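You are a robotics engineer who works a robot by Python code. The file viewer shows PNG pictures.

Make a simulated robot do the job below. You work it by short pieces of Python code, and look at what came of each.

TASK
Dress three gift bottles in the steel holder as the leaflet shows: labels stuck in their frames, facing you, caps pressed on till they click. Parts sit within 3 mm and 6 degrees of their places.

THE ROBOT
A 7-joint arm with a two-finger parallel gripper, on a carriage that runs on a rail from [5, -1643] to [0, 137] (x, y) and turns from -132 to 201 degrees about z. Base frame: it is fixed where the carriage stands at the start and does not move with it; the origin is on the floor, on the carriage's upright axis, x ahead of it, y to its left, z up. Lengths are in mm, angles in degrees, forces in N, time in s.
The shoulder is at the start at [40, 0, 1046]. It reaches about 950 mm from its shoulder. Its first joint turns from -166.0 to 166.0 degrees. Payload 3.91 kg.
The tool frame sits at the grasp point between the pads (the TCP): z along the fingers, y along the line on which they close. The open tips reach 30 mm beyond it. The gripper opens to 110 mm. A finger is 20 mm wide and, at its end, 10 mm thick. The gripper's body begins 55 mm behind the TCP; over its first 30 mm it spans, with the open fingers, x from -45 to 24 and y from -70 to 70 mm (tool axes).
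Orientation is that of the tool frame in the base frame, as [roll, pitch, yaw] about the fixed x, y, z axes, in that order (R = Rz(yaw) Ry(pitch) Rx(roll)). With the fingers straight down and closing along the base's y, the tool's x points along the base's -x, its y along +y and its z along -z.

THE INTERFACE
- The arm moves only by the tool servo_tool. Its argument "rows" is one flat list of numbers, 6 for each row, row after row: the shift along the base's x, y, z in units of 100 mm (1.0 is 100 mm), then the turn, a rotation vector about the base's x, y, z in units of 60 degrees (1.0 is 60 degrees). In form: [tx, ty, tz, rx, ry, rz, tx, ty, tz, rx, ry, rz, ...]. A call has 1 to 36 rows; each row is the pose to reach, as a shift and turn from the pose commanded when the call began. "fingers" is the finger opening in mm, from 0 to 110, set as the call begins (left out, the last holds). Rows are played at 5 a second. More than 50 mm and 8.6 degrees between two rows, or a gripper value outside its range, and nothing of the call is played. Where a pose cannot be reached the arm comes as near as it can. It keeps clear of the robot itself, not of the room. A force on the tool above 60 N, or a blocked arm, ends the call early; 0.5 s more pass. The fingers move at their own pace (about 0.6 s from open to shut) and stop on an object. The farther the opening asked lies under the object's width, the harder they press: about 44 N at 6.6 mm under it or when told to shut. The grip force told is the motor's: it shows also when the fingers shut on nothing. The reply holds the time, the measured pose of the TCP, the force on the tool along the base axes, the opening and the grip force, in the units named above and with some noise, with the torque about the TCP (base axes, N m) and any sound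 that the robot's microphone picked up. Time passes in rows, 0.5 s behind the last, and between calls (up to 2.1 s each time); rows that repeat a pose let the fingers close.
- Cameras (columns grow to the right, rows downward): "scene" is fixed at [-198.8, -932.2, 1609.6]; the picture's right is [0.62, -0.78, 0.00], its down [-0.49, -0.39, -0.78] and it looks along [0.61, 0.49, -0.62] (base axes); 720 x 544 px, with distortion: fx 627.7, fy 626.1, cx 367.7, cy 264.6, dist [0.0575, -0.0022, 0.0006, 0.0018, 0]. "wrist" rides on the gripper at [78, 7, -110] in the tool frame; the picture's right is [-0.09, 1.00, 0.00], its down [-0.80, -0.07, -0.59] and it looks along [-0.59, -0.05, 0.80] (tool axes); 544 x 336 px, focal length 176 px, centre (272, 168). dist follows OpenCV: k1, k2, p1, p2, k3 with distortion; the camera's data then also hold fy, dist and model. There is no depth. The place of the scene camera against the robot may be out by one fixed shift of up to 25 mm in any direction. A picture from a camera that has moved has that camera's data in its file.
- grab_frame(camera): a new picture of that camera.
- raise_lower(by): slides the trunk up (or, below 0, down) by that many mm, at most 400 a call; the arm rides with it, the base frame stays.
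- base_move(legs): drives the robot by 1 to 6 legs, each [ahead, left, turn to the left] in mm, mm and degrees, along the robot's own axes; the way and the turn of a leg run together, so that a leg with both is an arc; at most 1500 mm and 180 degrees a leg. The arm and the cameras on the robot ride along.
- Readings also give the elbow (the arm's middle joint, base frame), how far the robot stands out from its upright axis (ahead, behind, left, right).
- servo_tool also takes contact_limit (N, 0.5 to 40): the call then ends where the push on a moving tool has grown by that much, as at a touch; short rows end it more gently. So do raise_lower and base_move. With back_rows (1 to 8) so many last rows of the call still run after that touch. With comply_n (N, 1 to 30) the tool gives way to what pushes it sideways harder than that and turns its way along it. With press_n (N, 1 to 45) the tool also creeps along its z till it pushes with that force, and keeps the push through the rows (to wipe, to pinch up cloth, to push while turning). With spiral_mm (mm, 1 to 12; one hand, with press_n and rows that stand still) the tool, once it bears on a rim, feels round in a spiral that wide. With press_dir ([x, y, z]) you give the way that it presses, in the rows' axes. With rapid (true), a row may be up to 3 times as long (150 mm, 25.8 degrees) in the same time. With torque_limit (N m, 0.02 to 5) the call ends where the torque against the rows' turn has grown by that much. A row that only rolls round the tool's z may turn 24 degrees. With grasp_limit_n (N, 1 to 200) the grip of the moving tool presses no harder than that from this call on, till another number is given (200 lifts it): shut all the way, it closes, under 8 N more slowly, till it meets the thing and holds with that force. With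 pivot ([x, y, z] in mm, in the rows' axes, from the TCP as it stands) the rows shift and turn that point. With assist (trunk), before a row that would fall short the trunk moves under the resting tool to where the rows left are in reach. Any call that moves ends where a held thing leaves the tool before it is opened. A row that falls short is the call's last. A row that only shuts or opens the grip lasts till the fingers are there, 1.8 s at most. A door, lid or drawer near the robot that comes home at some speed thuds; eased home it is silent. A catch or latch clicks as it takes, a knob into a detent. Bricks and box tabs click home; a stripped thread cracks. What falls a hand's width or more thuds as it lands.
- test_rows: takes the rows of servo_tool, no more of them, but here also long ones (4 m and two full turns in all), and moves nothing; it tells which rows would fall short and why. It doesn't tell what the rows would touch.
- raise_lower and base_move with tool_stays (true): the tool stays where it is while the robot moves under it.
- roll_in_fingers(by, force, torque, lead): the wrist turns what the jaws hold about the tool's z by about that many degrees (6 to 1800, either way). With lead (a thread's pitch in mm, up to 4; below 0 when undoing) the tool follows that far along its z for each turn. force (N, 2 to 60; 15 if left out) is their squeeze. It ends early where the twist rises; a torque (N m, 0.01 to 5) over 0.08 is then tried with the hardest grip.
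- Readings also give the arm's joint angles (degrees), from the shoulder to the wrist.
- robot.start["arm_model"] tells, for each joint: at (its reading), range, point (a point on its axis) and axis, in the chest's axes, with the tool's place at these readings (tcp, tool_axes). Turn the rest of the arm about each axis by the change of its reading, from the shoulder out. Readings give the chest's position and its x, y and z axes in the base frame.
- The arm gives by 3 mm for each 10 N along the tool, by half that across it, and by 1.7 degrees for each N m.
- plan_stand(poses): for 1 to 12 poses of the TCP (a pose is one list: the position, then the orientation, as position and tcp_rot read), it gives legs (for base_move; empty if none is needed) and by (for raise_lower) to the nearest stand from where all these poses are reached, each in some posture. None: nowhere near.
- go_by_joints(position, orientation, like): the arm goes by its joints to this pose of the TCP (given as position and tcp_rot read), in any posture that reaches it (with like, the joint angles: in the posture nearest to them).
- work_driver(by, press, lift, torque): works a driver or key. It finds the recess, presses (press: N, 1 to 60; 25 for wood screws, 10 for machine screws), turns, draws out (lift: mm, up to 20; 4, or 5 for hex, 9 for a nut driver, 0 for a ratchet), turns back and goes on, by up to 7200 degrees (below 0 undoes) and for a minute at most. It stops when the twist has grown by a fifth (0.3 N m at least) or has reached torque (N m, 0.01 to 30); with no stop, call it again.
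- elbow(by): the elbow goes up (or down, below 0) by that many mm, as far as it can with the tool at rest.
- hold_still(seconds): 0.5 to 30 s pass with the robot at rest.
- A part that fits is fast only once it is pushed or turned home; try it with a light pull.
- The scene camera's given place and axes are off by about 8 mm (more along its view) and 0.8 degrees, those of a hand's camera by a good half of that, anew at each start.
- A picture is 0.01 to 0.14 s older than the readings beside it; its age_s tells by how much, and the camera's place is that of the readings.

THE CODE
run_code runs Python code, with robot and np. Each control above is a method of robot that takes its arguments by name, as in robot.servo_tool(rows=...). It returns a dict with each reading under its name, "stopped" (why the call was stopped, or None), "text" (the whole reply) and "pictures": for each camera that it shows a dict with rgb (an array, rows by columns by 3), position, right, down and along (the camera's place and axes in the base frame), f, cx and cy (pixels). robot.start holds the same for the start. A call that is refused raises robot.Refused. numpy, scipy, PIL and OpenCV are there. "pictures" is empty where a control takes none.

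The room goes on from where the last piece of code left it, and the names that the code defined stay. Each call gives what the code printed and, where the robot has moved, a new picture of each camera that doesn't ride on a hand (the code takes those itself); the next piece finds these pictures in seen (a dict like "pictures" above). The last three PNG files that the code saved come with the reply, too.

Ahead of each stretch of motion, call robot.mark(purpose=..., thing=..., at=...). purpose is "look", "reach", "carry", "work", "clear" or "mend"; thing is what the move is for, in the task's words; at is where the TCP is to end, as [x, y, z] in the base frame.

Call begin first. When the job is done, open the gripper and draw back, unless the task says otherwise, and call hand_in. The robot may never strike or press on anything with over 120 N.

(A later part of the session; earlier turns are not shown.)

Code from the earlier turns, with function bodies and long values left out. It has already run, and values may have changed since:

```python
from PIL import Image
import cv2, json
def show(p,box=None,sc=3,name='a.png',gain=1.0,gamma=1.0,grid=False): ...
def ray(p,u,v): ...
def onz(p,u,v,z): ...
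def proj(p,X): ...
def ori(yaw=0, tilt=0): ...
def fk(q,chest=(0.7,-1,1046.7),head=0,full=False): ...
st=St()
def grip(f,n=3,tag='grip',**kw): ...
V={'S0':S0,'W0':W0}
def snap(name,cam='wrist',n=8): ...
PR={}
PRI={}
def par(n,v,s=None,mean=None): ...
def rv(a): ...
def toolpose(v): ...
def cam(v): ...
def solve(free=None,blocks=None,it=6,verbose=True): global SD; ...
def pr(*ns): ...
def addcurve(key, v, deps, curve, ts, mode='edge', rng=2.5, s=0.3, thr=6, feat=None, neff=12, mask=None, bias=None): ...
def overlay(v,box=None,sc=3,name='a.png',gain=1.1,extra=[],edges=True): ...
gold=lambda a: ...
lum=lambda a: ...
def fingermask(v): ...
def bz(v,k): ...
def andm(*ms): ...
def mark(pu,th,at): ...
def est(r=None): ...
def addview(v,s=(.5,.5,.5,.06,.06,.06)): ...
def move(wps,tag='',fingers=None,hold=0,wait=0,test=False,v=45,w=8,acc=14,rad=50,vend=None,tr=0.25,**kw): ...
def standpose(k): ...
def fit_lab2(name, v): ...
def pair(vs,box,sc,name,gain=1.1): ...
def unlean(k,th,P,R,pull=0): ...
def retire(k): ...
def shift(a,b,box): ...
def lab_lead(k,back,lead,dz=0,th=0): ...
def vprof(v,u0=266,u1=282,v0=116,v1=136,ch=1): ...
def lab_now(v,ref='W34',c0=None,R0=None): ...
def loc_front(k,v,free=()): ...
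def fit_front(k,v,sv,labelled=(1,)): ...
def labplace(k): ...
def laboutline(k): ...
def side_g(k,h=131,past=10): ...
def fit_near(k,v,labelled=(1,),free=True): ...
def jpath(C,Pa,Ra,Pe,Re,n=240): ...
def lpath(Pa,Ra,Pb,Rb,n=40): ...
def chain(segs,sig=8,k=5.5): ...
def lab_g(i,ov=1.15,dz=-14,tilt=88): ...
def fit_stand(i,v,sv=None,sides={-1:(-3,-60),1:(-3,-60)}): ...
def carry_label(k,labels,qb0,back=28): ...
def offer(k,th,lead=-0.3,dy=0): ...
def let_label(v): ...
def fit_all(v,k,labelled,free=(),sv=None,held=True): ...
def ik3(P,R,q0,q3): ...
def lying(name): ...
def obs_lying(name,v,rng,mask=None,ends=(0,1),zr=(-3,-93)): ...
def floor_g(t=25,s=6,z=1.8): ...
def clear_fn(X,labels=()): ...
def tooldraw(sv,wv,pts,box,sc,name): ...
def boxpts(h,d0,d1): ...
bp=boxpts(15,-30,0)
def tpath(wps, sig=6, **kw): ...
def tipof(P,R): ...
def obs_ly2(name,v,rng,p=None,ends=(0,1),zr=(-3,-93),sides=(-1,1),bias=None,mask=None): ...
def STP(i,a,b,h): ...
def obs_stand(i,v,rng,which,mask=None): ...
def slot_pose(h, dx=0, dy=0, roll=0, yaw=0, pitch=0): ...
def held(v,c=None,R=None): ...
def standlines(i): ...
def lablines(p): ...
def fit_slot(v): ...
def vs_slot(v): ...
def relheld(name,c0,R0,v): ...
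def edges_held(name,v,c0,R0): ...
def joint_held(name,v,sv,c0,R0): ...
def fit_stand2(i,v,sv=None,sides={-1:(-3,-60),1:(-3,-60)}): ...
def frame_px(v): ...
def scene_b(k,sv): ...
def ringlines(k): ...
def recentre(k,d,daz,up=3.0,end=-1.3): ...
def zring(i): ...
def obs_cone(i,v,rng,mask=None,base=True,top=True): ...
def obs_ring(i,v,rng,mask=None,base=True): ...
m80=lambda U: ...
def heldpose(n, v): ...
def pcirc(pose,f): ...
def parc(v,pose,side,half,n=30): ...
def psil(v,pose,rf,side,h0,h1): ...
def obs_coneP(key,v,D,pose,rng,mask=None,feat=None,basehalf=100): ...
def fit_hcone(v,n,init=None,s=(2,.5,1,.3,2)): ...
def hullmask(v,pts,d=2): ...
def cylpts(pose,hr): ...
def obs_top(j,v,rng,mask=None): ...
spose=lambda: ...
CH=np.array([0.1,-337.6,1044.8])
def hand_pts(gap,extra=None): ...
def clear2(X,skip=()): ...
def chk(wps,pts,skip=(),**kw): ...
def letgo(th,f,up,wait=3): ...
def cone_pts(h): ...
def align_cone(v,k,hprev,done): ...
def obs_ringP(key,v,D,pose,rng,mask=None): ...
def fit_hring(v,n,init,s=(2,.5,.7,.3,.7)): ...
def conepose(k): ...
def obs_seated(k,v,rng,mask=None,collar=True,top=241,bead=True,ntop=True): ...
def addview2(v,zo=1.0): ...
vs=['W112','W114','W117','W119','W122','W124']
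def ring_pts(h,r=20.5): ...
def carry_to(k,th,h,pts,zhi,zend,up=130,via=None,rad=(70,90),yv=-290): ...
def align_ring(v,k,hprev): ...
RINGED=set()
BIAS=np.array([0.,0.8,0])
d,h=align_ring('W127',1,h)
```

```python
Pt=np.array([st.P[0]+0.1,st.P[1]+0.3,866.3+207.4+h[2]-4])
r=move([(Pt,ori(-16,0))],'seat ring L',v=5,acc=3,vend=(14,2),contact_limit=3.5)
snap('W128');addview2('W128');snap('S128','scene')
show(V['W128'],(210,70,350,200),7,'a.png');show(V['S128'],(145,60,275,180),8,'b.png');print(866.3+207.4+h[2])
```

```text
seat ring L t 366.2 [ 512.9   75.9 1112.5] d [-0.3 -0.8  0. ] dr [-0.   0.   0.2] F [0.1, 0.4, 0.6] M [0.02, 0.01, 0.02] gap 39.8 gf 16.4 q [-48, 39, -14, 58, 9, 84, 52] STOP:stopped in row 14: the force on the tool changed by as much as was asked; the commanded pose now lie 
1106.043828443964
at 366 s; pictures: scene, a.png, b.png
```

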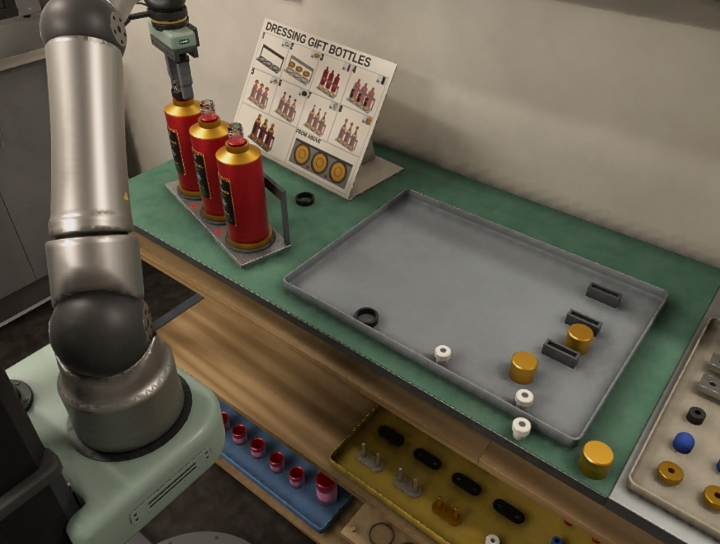

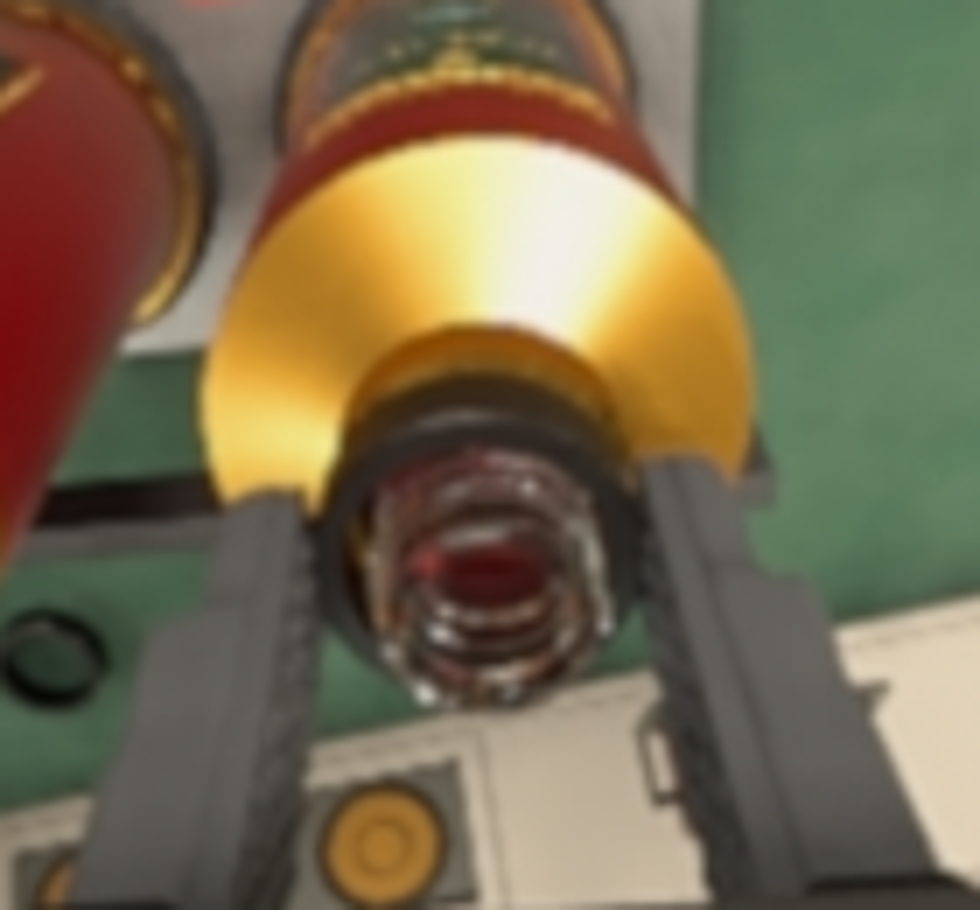

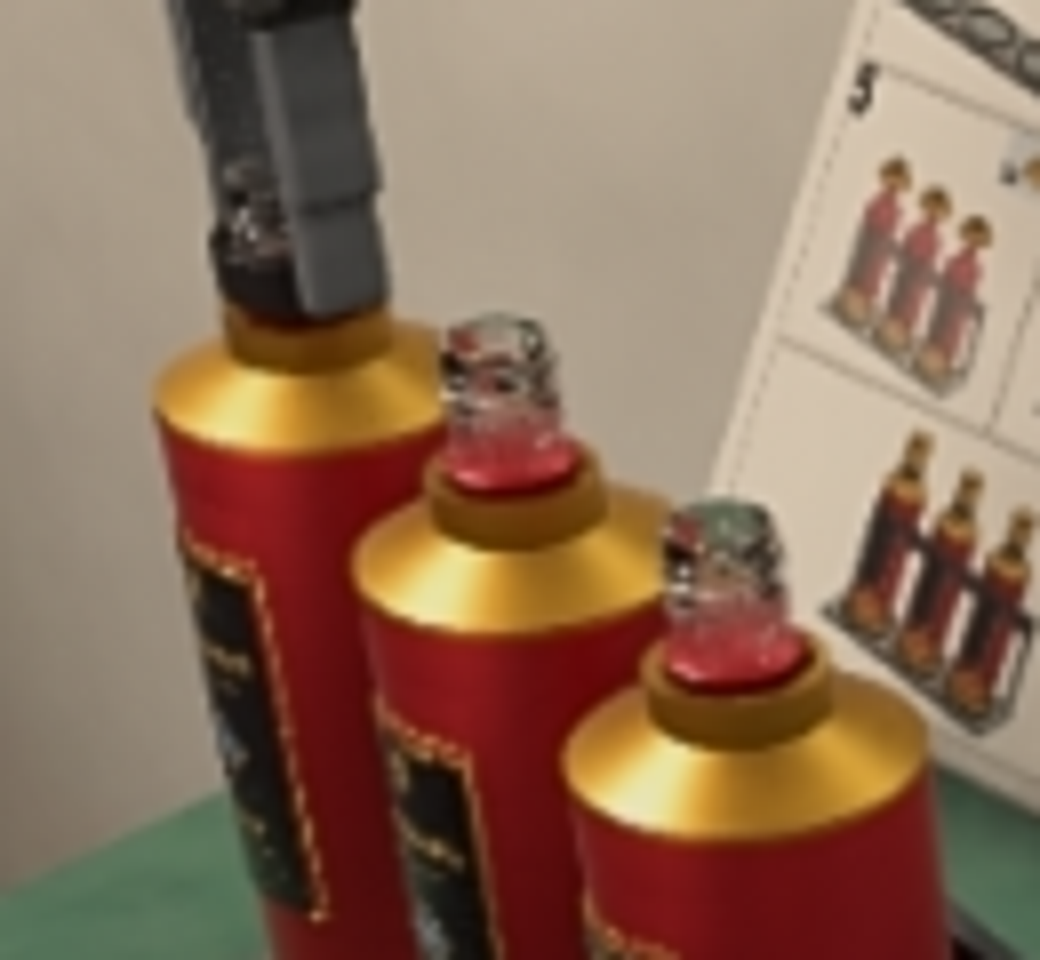

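```python
v='W128';k=1
def rel_ring(v,k,hprev):
    n='hr'+v[1:];par(n,hprev,(.3,.2,.3,.1,.3))
    nm=hullmask(v,cylpts(standpose(k),[(215,14),(241,14)]),1)
    for rng in(2,1.2):
        obs_ringP(n,v,[n],lambda:heldpose(n,v),rng,nm);solve(free=[n],verbose=False)
    pr(n)
    hm=hullmask(v,cylpts(lambda:heldpose(n,v),[(0,20.2),(12,20.2)]),1)
    for rng in(3,1.5):
        for j in(1,0,-1):
            if abs(j-k)<2: obs_seated(j,v,rng,hm,bead=j not in RINGED and j!=k,collar=True)
        solve(free=['v_'+v],verbose=False)
    print('view',(PR['v_'+v]-PRI['v_'+v][0]).round(2),SD['v_'+v].round(2))
    Ck,Rk=heldpose(n,v);c=standpose(k)()[0];print('ring-bottle',(Ck-c).round(2),Rk[:,2].round(3),'cmd',st.P.round(2),'est',est().round(2))
    overlay(v,(210,70,350,200),7,'a.png',extra=cylpts(standpose(k),[(239.5,12.6)]));return Ck-c
d=rel_ring(v,1,h)
```

```text
hr128 [ 1.64 -0.02 32.37 -0.05 -0.33] +- [0.15 0.15 0.28 0.1  0.3 ]
view [ 0.41  0.44 -0.56  0.02 -0.01  0.06] [0.11 0.13 0.2  0.06 0.06 0.05]
ring-bottle [ -0.24  -0.65 214.27] [-0.006  0.     1.   ] cmd [ 513.21   76.79 1112.5 ] est [ 512.94   75.95 1112.52]
at 366 s; pictures: a.png
```

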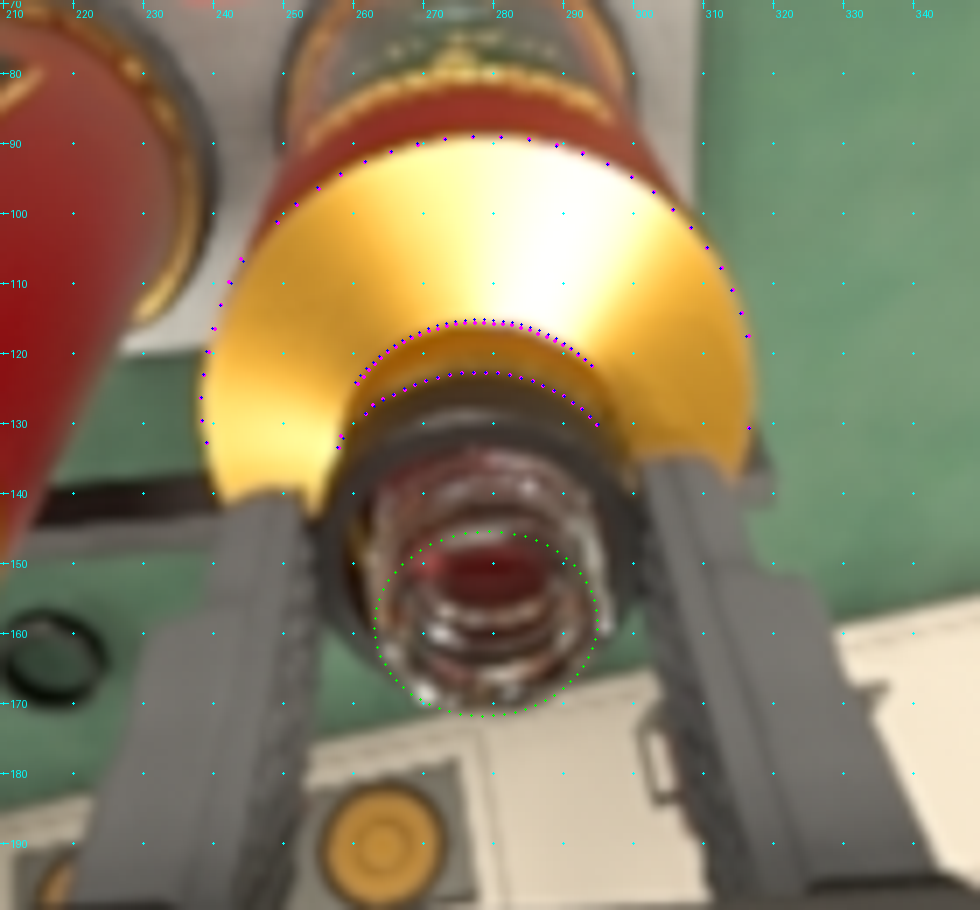

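```python
def rect(v,O,ex,ey,w,hh,sc,name,gain=1.1):
    xs,ys=np.meshgrid(np.arange(0,w,1/sc),np.arange(0,hh,1/sc));X=O+xs[...,None]*ex+ys[...,None]*ey;U=proj(cam(v),X.reshape(-1,3)).reshape(xs.shape+(2,)).astype(np.float32)
    im=cv2.remap(V[v]['rgb'].astype(np.float32),U[...,0],U[...,1],cv2.INTER_CUBIC);im=np.clip(im*gain,0,255).astype(np.uint8)
    if name: Image.fromarray(im).save(name)
    return im
show(V['W128'],(0,150,544,336),2.5,'a.png')
show(V['S128'],(243,108,283,153),22,'b.png')
show(V['W124'],(375,145,435,178),20,'c.png')
```

```text
at 366 s; pictures: a.png, b.png, c.png
```

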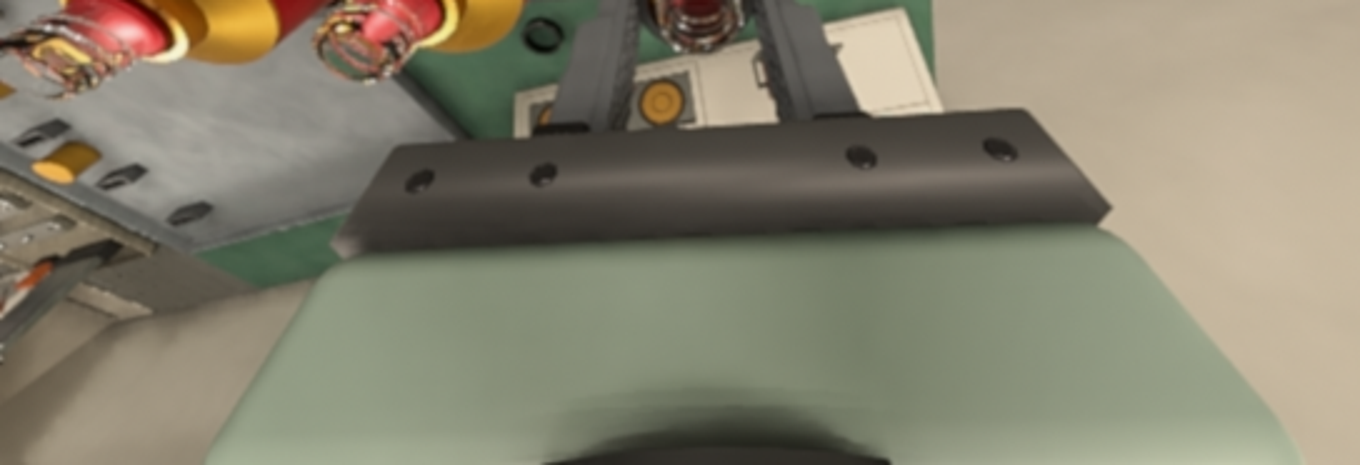

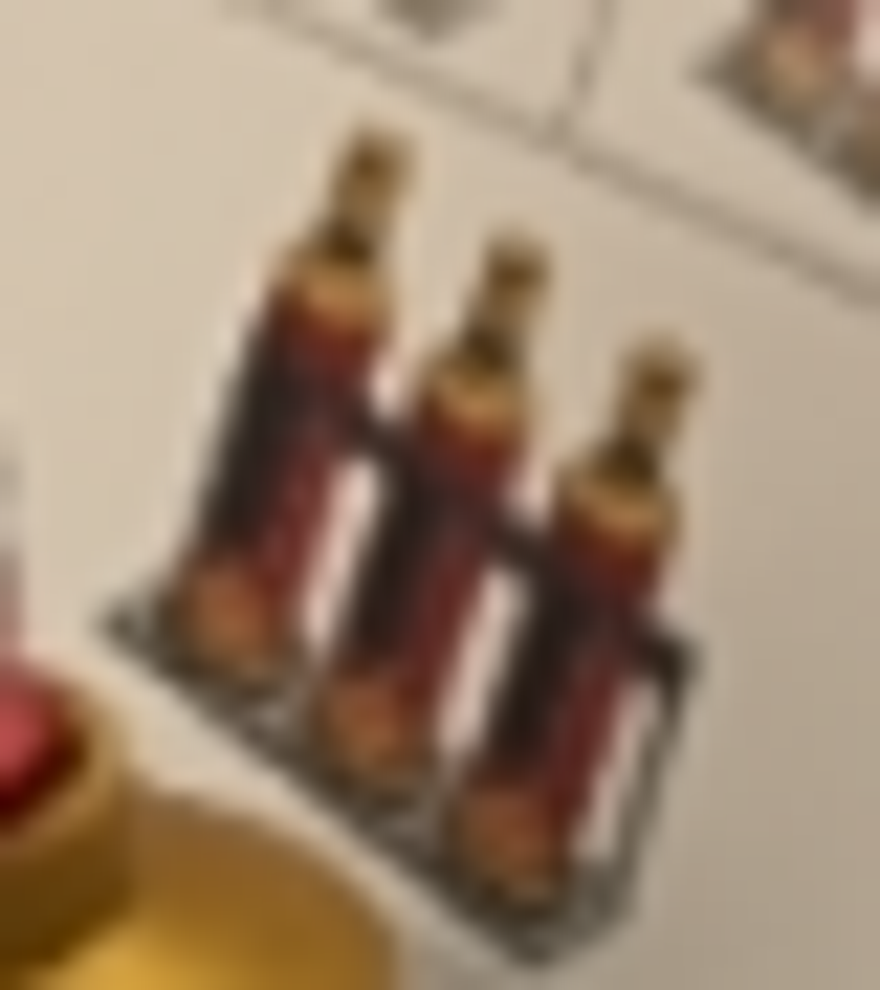

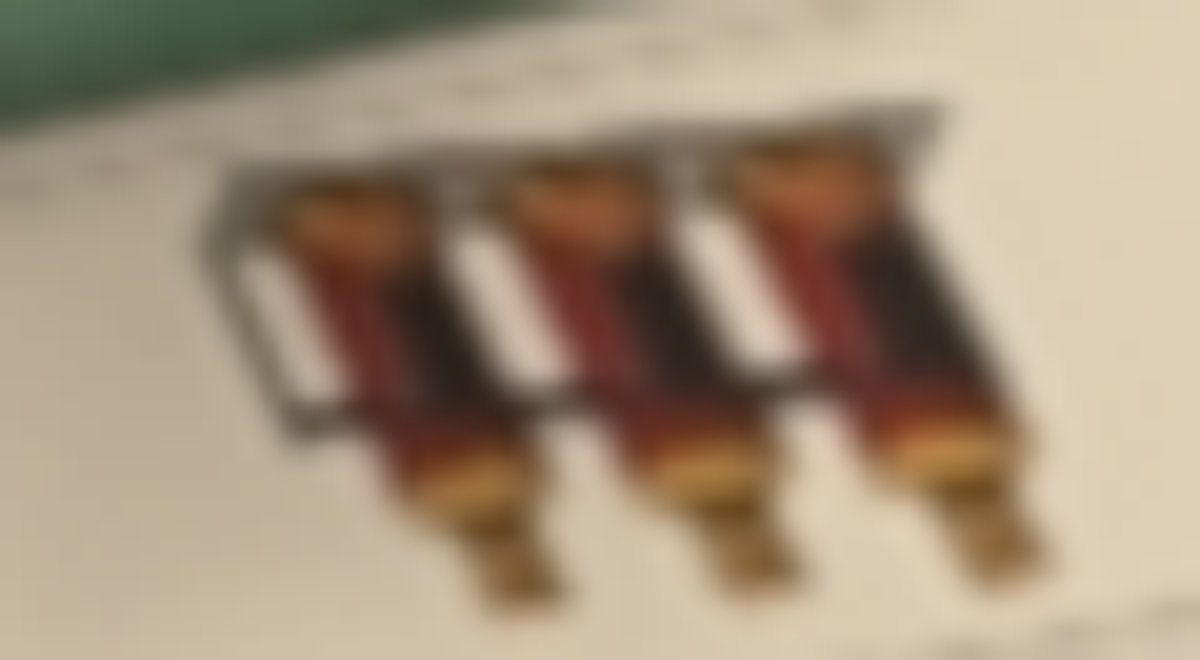

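```python
a=st.P.copy()
r=move([a+[.3,1.1,.4],(a+[.3,1.1,-10],ori(-16,0))],'seat ring L',v=2,acc=1.5,rad=.6,contact_limit=3.5)
snap('W129');addview2('W129');d=rel_ring('W129',1,PR['hr128']);snap('S129','scene');show(V['S129'],(145,60,275,180),8,'b.png')
```

```text
seat ring L t 367.9 [ 512.5   77.6 1107. ] d [-1.  -0.3  0. ] dr [-0.   0.   0.2] F [0.6, -0.5, -0.1] M [0.01, -0.02, 0.0] gap 39.7 gf 16.4 q [-48, 39, -14, 59, 9, 83, 52] STOP:stopped in row 6: the force on the tool changed by as much as was asked; the commanded pose now lies 
hr129 [ 1.57  0.06 32.34 -0.05 -0.32] +- [0.15 0.15 0.28 0.1  0.3 ]
view [ 0.88  0.06  0.18  0.05 -0.01 -0.03] [0.1  0.12 0.19 0.05 0.06 0.05]
ring-bottle [ -0.13   0.7  209.5 ] [-0.006 -0.     1.   ] cmd [ 513.51   77.89 1106.97] est [ 512.49   77.6  1106.97]
at 368 s; pictures: scene, a.png, b.png
```

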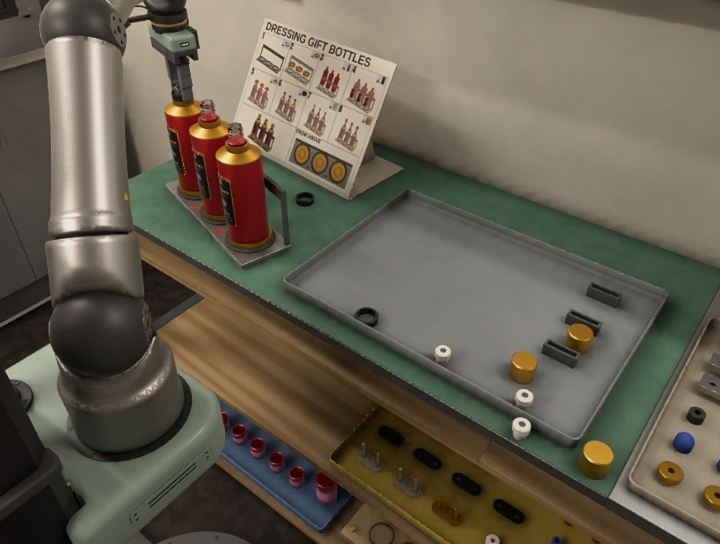

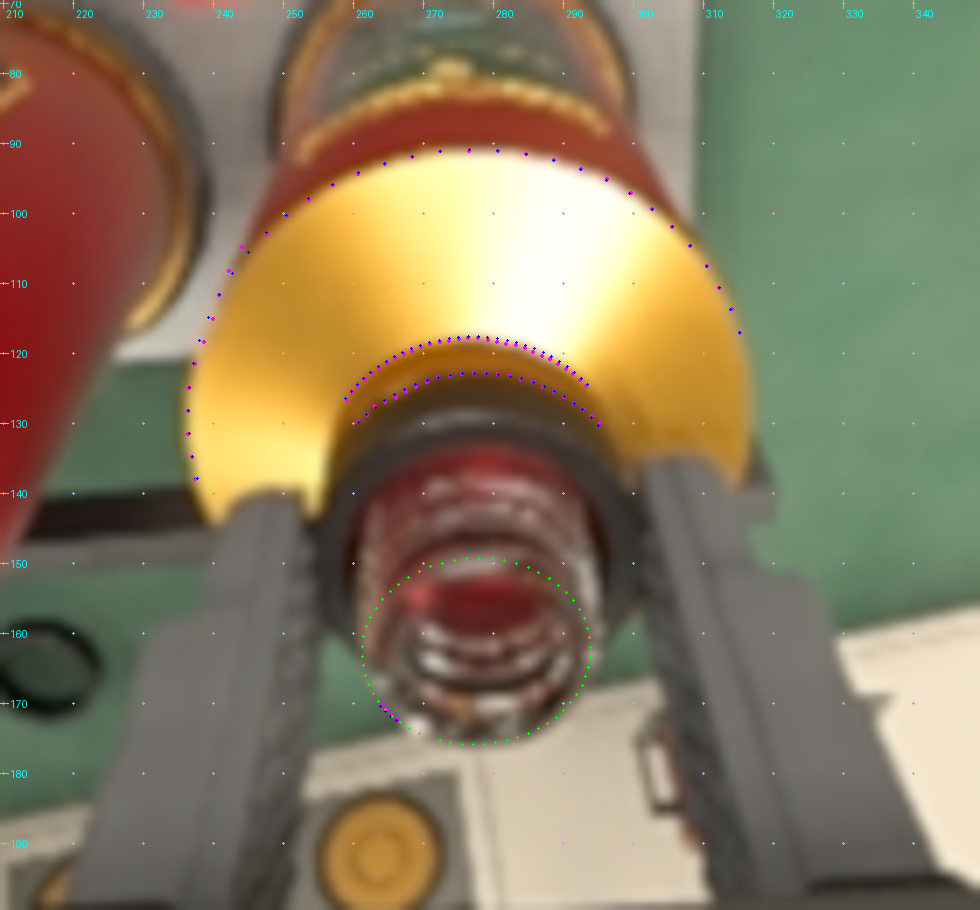

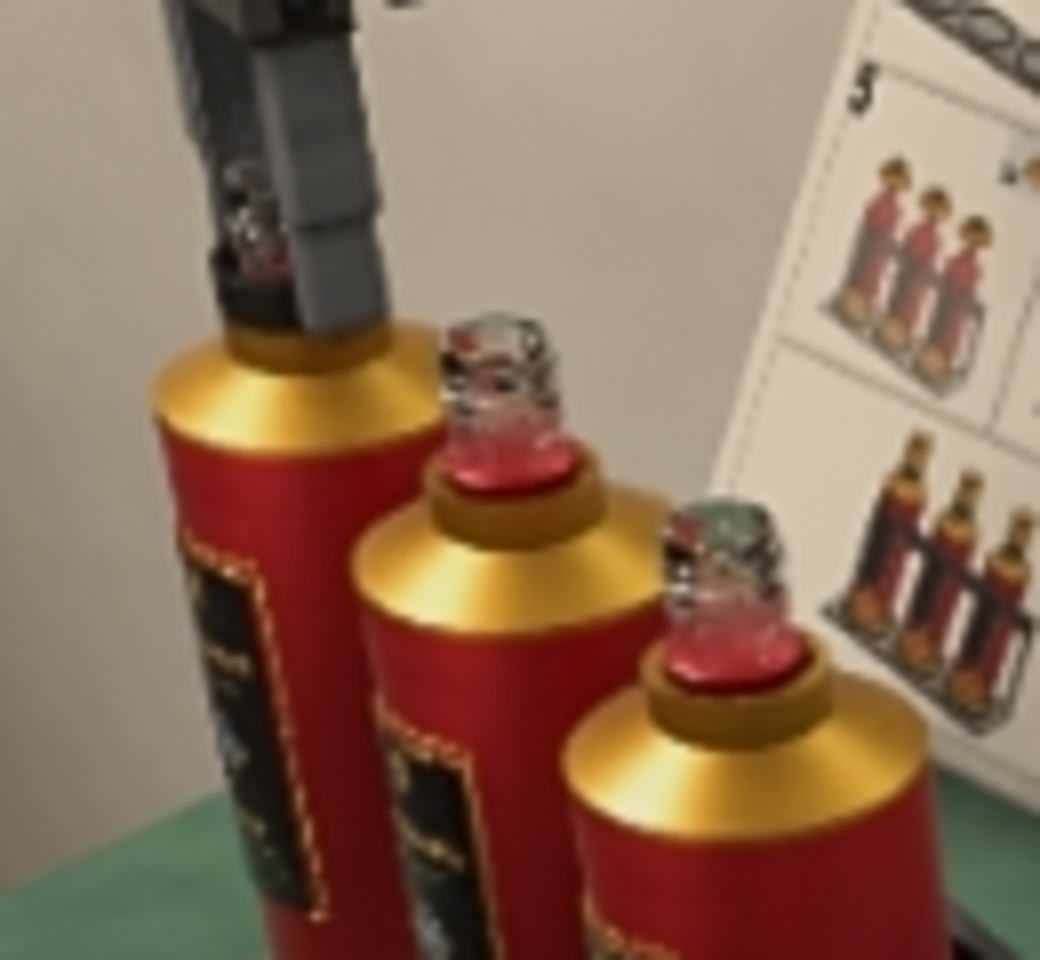

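```python
cS=cam('S129')
BR=onz(cS,348.7,199.3,852);print('BR scene',BR)
for v,uvs in(('W112',[(212.5,173),(352.5,140.5)]),('W127',[(210.5,175.5),(353.5,142.3)])):
    print(v,[onz(cam(v),*uv,853).round(0) for uv in uvs])
def tri(obs):
    A=np.zeros((3,3));b=np.zeros(3)
    for v,uv in obs:
        o,d=ray(cam(v),*uv);d=d/np.linalg.norm(d);M=np.eye(3)-np.outer(d,d);A+=M;b+=M@o
    return np.linalg.solve(A,b)
show(V['W109'],(60,0,300,140),5,'a.png',grid=10);show(V['S129'],(225,5,405,215),6,'b.png',grid=10)
print('TL',tri([('S129',(265,17.7)),('W109',(82.5,41))]))
solve(free=['rg2'],verbose=False)
for v in('W112','W119','W127','W128','W129'):
    obs_ring(2,v,2)
solve(free=['rg2'],verbose=False);pr('rg2')
```

```text
BR scene [ 695.67494099 -198.73986488  852.        ]
W112 [array([ 693., -201.,  853.]), array([730., 223., 853.])]
W127 [array([ 692., -201.,  853.]), array([728., 222., 853.])]
TL [ 874.52863782  203.79468268 1115.87095052]
rg2 [ 631.5  -126.73] +- [0.1 0.1]
at 368 s; pictures: a.png, b.png
```

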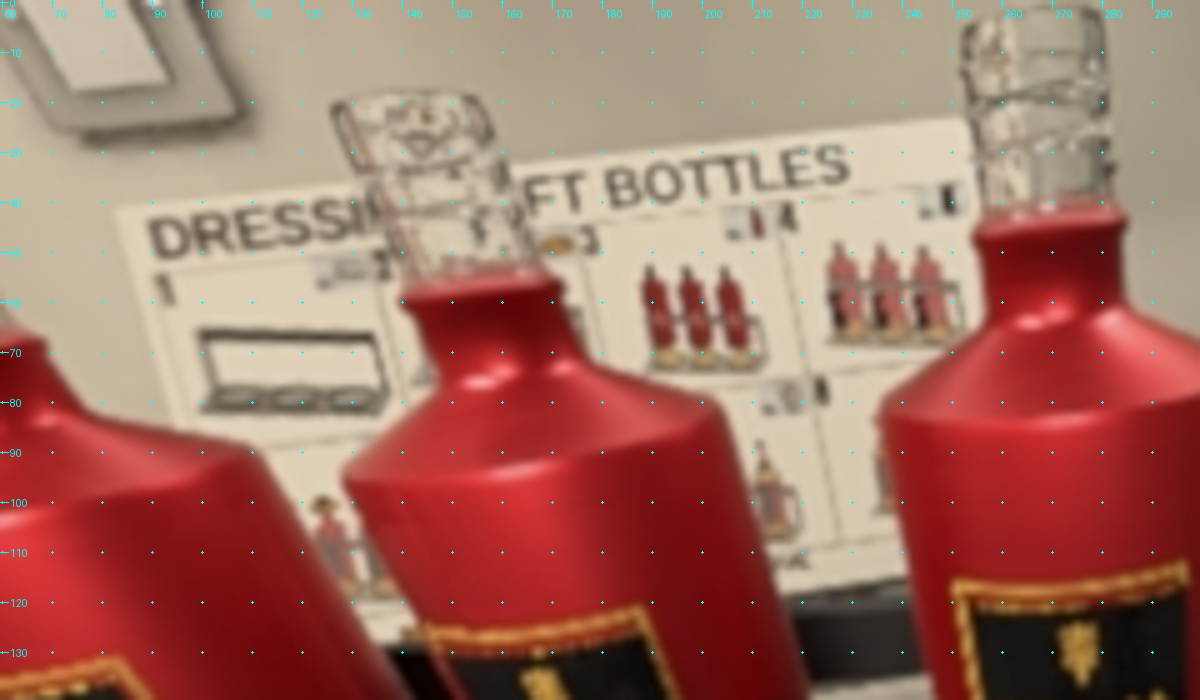

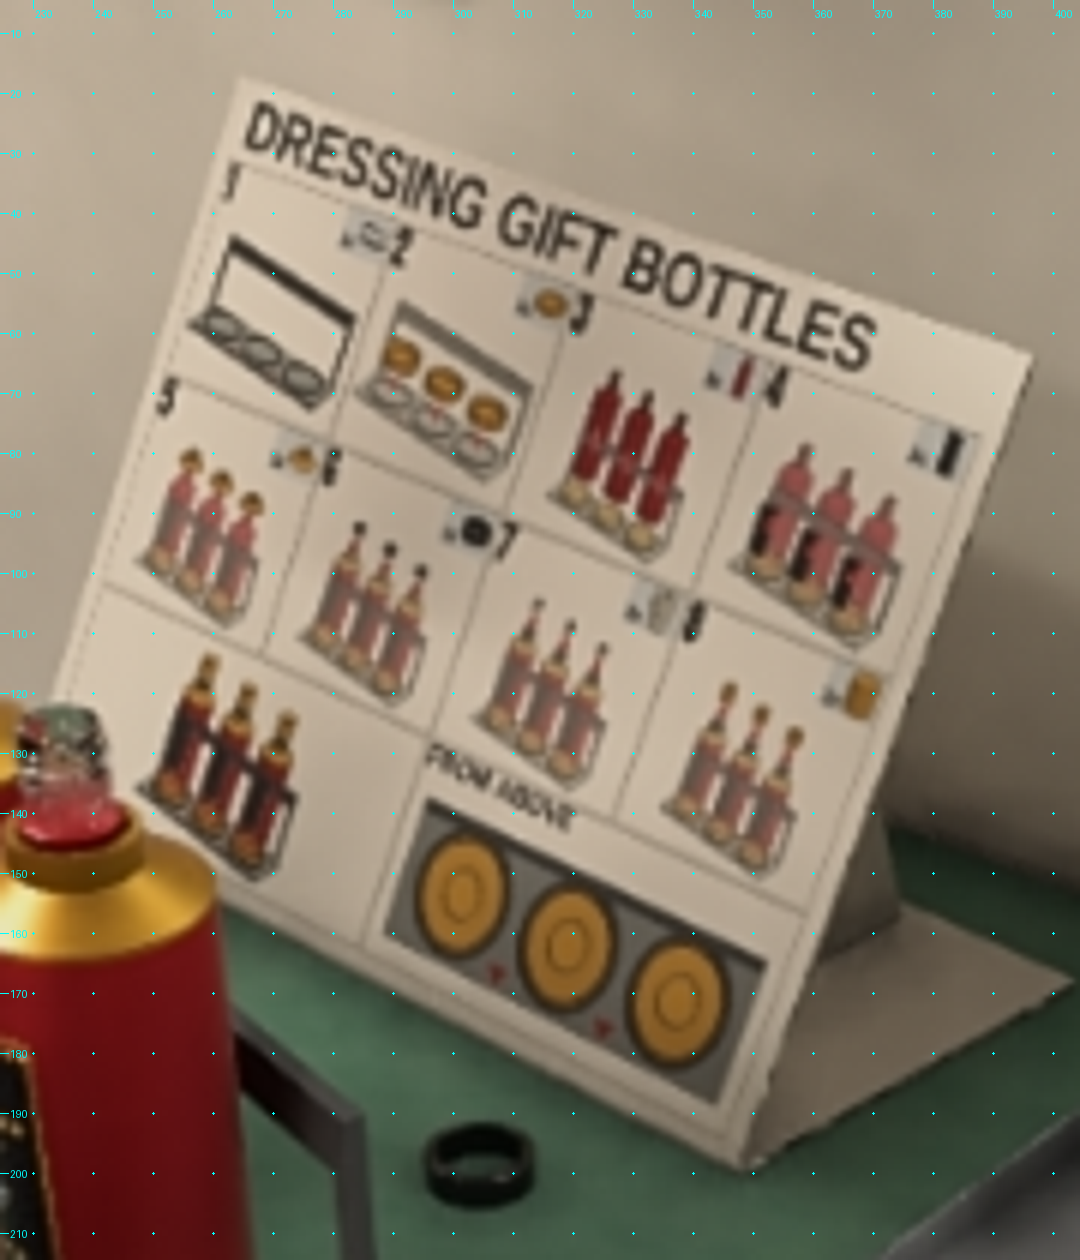

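```python
A_,B_,T_=np.array([692.,-201,852]),np.array([728.,222,852]),np.array([872,204,1116.])
nL=np.cross(B_-A_,T_-B_);nL/=np.linalg.norm(nL);nL*=-np.sign(nL[0]);print(nL)
_c2=clear2
def clear2(X,skip=()):
    o=_c2(X,skip);d=(X-A_)@nL;o['leaf']=np.maximum(np.maximum(d,-215-X[...,1]),X[...,2]-1125);return o
hp=np.vstack([hand_pts(56),bp,[[x,y,-125] for x in np.arange(40,100,10) for y in(-6,12)]])
for yaw in(-60,-50,-40,-30,-16,0,10,20,30,45):
    R_=ori(yaw,0);Ps=np.array([[*PR['rg2'],z] for z in np.arange(885,1170,8)]);W=Ps[:,None]+hp@R_.T
    q=ik3(Ps[0],R_,[-20,49,0,77,0,55,20],-15)
    print(yaw,{k:float(d.min().round(0)) for k,d in clear2(W).items()},q.round(0))
```

```text
[-0.87332825  0.07432581  0.48142853]
-60 {'b-1': 69.0, 'b0': 44.0, 'b1': 83.0, 'rail': 32.0, 'leaf': 27.0} [-29.  50. -15.  76.  14.  56.  71.]
-50 {'b-1': 73.0, 'b0': 30.0, 'b1': 84.0, 'rail': 23.0, 'leaf': 29.0} [-29.  50. -15.  76.  14.  56.  61.]
-40 {'b-1': 80.0, 'b0': 22.0, 'b1': 86.0, 'rail': 17.0, 'leaf': 33.0} [-29.  50. -15.  76.  14.  56.  51.]
-30 {'b-1': 63.0, 'b0': 24.0, 'b1': 95.0, 'rail': 14.0, 'leaf': 38.0} [-29.  50. -15.  76.  14.  56.  41.]
-16 {'b-1': 41.0, 'b0': 25.0, 'b1': 114.0, 'rail': 13.0, 'leaf': 45.0} [-29.  50. -15.  76.  14.  56.  27.]
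0 {'b-1': 30.0, 'b0': 41.0, 'b1': 123.0, 'rail': 14.0, 'leaf': 48.0} [-29.  50. -15.  76.  14.  56.  11.]
10 {'b-1': 32.0, 'b0': 58.0, 'b1': 121.0, 'rail': 17.0, 'leaf': 43.0} [-29.  50. -15.  76.  14.  56.   1.]
20 {'b-1': 32.0, 'b0': 67.0, 'b1': 122.0, 'rail': 22.0, 'leaf': 38.0} [-29.  50. -15.  76.  14.  56.  -9.]
30 {'b-1': 39.0, 'b0': 62.0, 'b1': 125.0, 'rail': 30.0, 'leaf': 33.0} [-29.  50. -15.  76.  14.  56. -19.]
45 {'b-1': 60.0, 'b0': 61.0, 'b1': 118.0, 'rail': 40.0, 'leaf': 28.0} [-29.  50. -15.  76.  14.  56. -34.]
at 368 s; pictures: none, as the robot has not moved
```

```python
letgo('black ring',56,52)
RINGED.add(1)
snap('W130');addview2('W130')
Rc=ori(30,0)
Pc=np.array([*PR['rg2'],851.8+3.2+30.2])+[0,0.9,-0.6]
wps=[(np.array([610,-60,1160.]),ori(15,0)),(Pc+[0,0,190],Rc),(Pc,Rc)];kw=dict(rad=[70,70],vend=(8,5),v=40)
c=chk(wps,hp,**kw);assert c>15
q=ik3(Pc,Rc,[-20,49,0,77,0,55,20],-15);_,_,pts=fk(q,CH,full=True);print(np.round(pts))
seg=np.array([pts[3]+(pts[5]-pts[3])*t for t in np.linspace(0,1,20)]);print({k:float(d.min().round(0)) for k,d in clear2(seg).items()})
move(wps,'t',test=True,**kw)
show(V['W130'],(200,50,350,180),6,'a.png')
```

```text
clear t 369.9 [ 512.9   77.6 1159.7] d [-0.6 -0.3  0.7] dr [-0.   0.   0.2] F [0.3, 0.0, -1.1] M [0.01, -0.02, -0.03] gap 55.7 gf 0.1 q [-47, 40, -13, 49, 8, 92, 53]  
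16 rows {'b-1': (np.float64(39.0), [631.0, -126.0, 929.0]), 'b0': (np.float64(43.0), [540.0, 40.0, 1159.0]), 'b1': (np.float64(22.0), [521.0, 67.0, 1159.0]), 'rail': (np.float64(29.0), [631.0, -126.0, 885.0]), 'leaf': (np.float64(33.0), [631.0, -126.0, 885.0])}
[[  40. -338.  885.]
 [  40. -338. 1045.]
 [ 117. -296. 1118.]
 [ 320. -196. 1262.]
 [ 432. -165. 1227.]
 [ 631. -127. 1089.]
 [ 631. -127. 1019.]]
{'b-1': 63.0, 'b0': 110.0, 'b1': 193.0, 'rail': 145.0, 'leaf': 173.0}
t 16 rows every row is in reach
at 370 s; pictures: scene, a.png
```

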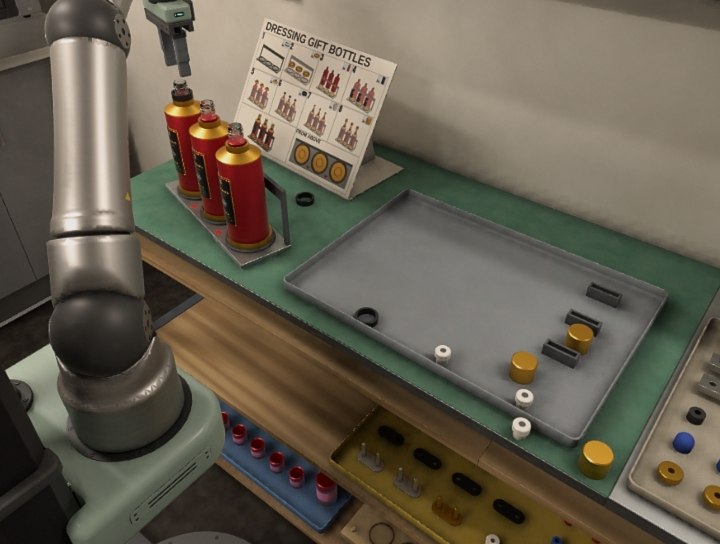

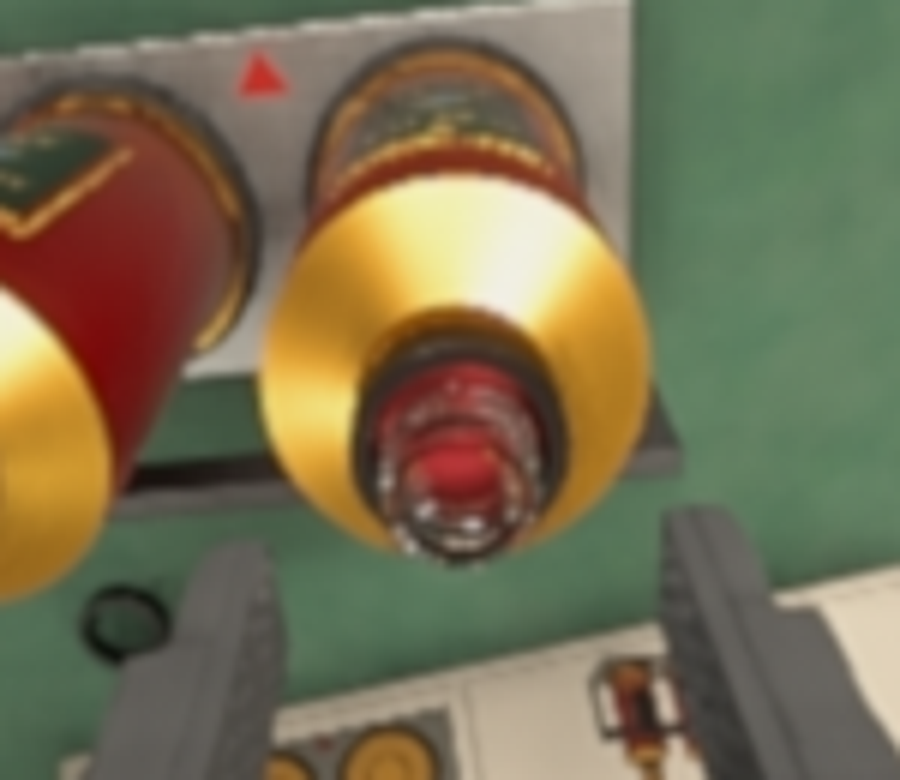

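```python
for dz in(0,100):
    CH=np.array([0.1,-337.6,1044.8+dz])
    for q3 in(15,0,-15,-30,-45):
        q=ik3(Pc,Rc,[-20,49,0,77,0,55,20],q3);_,_,pts=fk(q,CH,full=True)
        seg=np.array([pts[4]+(pts[5]-pts[4])*t for t in np.linspace(-.4,1,30)]);print(dz,q.round(0),{k:float(d.min().round(0)) for k,d in clear2(seg).items()})
CH=np.array([0.1,-337.6,1044.8])
r115=[r for t,_,_,r in st.log if t=='at cone1'][-1];_,_,pts=fk(r115['joint angles'],CH,full=True)
ax=(pts[5]-pts[4])/np.linalg.norm(pts[5]-pts[4]);vv=pts[4]-cam('S115')['position'];nn=np.cross(ax,vv);nn/=np.linalg.norm(nn)
seg=np.array([pts[4]+(pts[5]-pts[4])*t for t in np.linspace(-.4,1,60)])
overlay('S115',(180,0,480,320),3.5,'a.png',extra=[seg,seg+35*nn,seg-35*nn,seg+50*nn,seg-50*nn])
```

```text
0 [-11.  50.  15.  76. -14.  56.  -2.] {'b-1': 90.0, 'b0': 131.0, 'b1': 197.0, 'rail': 151.0, 'leaf': 173.0}
0 [-20.  49.   0.  76.  -0.  55. -10.] {'b-1': 84.0, 'b0': 125.0, 'b1': 197.0, 'rail': 150.0, 'leaf': 173.0}
0 [-29.  50. -15.  76.  14.  56. -19.] {'b-1': 77.0, 'b0': 112.0, 'b1': 193.0, 'rail': 149.0, 'leaf': 173.0}
0 [-37.  53. -30.  76.  28.  58. -28.] {'b-1': 70.0, 'b0': 97.0, 'b1': 186.0, 'rail': 146.0, 'leaf': 173.0}
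0 [-45.  57. -45.  76.  42.  63. -36.] {'b-1': 62.0, 'b0': 77.0, 'b1': 174.0, 'rail': 141.0, 'leaf': 173.0}
100 [-11.  59.  15.  76. -18.  47.   1.] {'b-1': 109.0, 'b0': 135.0, 'b1': 197.0, 'rail': 151.0, 'leaf': 173.0}
100 [-20.  58.   0.  76.  -0.  46. -10.] {'b-1': 103.0, 'b0': 131.0, 'b1': 197.0, 'rail': 151.0, 'leaf': 173.0}
100 [-29.  59. -15.  76.  18.  47. -21.] {'b-1': 97.0, 'b0': 118.0, 'b1': 194.0, 'rail': 151.0, 'leaf': 173.0}
100 [-37.  62. -30.  76.  35.  51. -32.] {'b-1': 89.0, 'b0': 102.0, 'b1': 187.0, 'rail': 150.0, 'leaf': 173.0}
100 [-45.  68. -45.  76.  51.  57. -40.] {'b-1': 80.0, 'b0': 82.0, 'b1': 172.0, 'rail': 146.0, 'leaf': 173.0}
at 370 s; pictures: a.png
```

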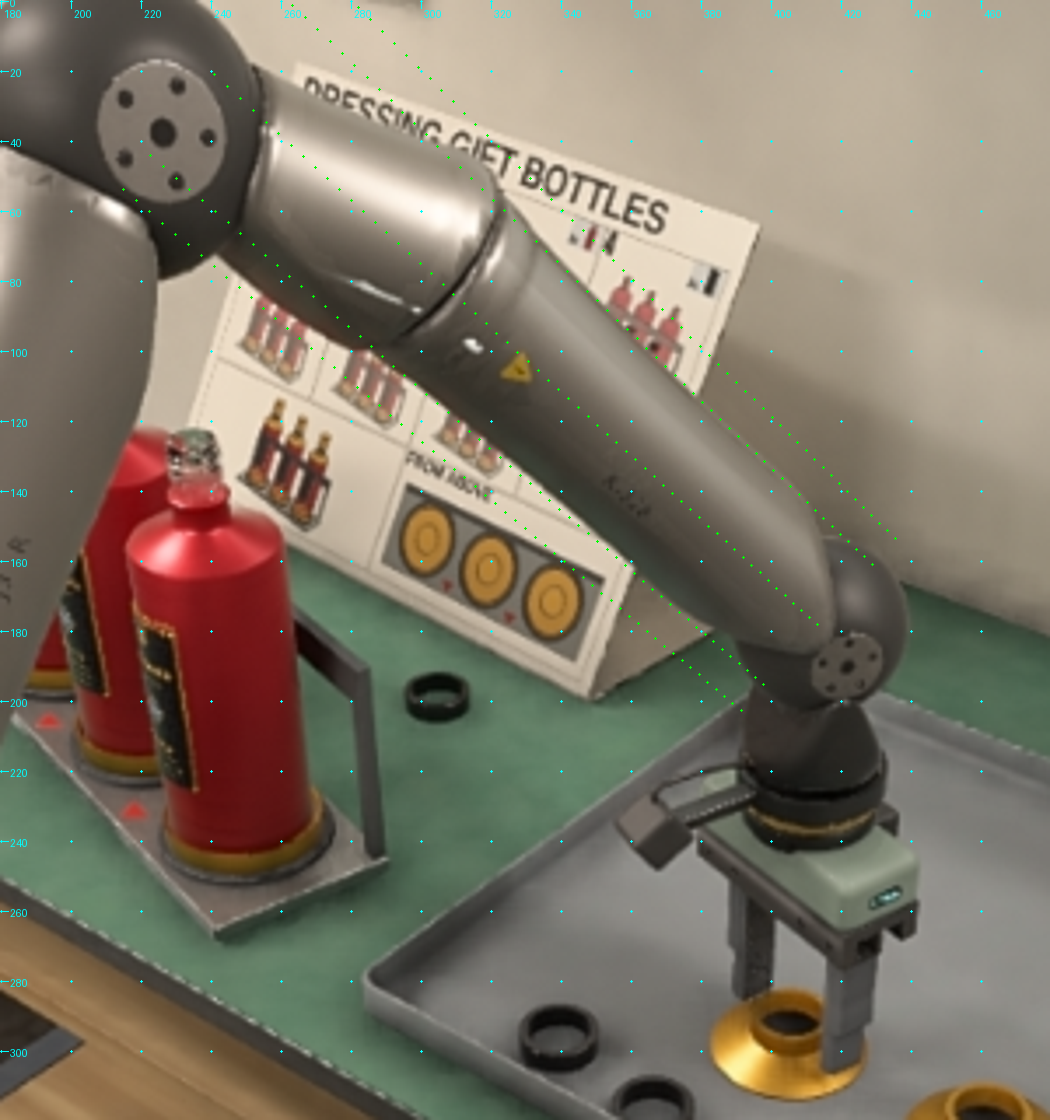

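```python
wps=[(np.array([610,-60,1160.]),ori(15,0)),(Pc+[0,0,190],Rc),(Pc+[0,0,45],Rc)];kw=dict(rad=[70,70],vend=(5,6),v=40)
mark('reach','black ring',Pc)
r=move(wps,'over rg2',**kw)
def armclear(q):
    _,_,pts=fk(q,CH,full=True);seg=np.array([pts[4]+(pts[5]-pts[4])*t for t in np.linspace(-.4,1,30)]);return {k:float(d.min().round(0)) for k,d in clear2(seg).items()}
q=np.array(r['joint angles']);print(armclear(q),armclear(ik3(Pc,Rc,q,q[2]-3)),r['chest position'])
snap('W131');addview2('W131');v='W131'
for rng in(3,1.8):
    obs_ring(2,v,rng);solve(free=['v_'+v],verbose=False)
print((PR['v_'+v]-PRI['v_'+v][0]).round(2));P_,R_=toolpose(v);print('ring - tool',np.r_[PR['rg2'],851.8]-P_,'tool-cmd',P_-st.P)
overlay(v,None,2.5,'a.png')
```

```text
over rg2 t 373.1 [ 631.4 -127.   931. ] d [-0.1 -1.2  1.4] dr [-0.1  0.3 -0.2] F [0.5, 0.1, 0.6] M [0.0, 0.0, 0.01] gap 55.7 gf 0.2 q [-23, 46, -6, 75, 5, 60, -13]  
{'b-1': 108.0, 'b0': 136.0, 'b1': 209.0, 'rail': 185.0, 'leaf': 195.0} {'b-1': 79.0, 'b0': 117.0, 'b1': 195.0, 'rail': 149.0, 'leaf': 173.0} [0.1, -337.9, 1045.8]
[0.06 0.76 0.04 0.   0.01 0.  ]
ring - tool [  0.19384781   0.81145725 -80.2804867 ] tool-cmd [-0.17931069 -1.41805784  2.12042256]
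at 373 s; pictures: scene, a.png
```

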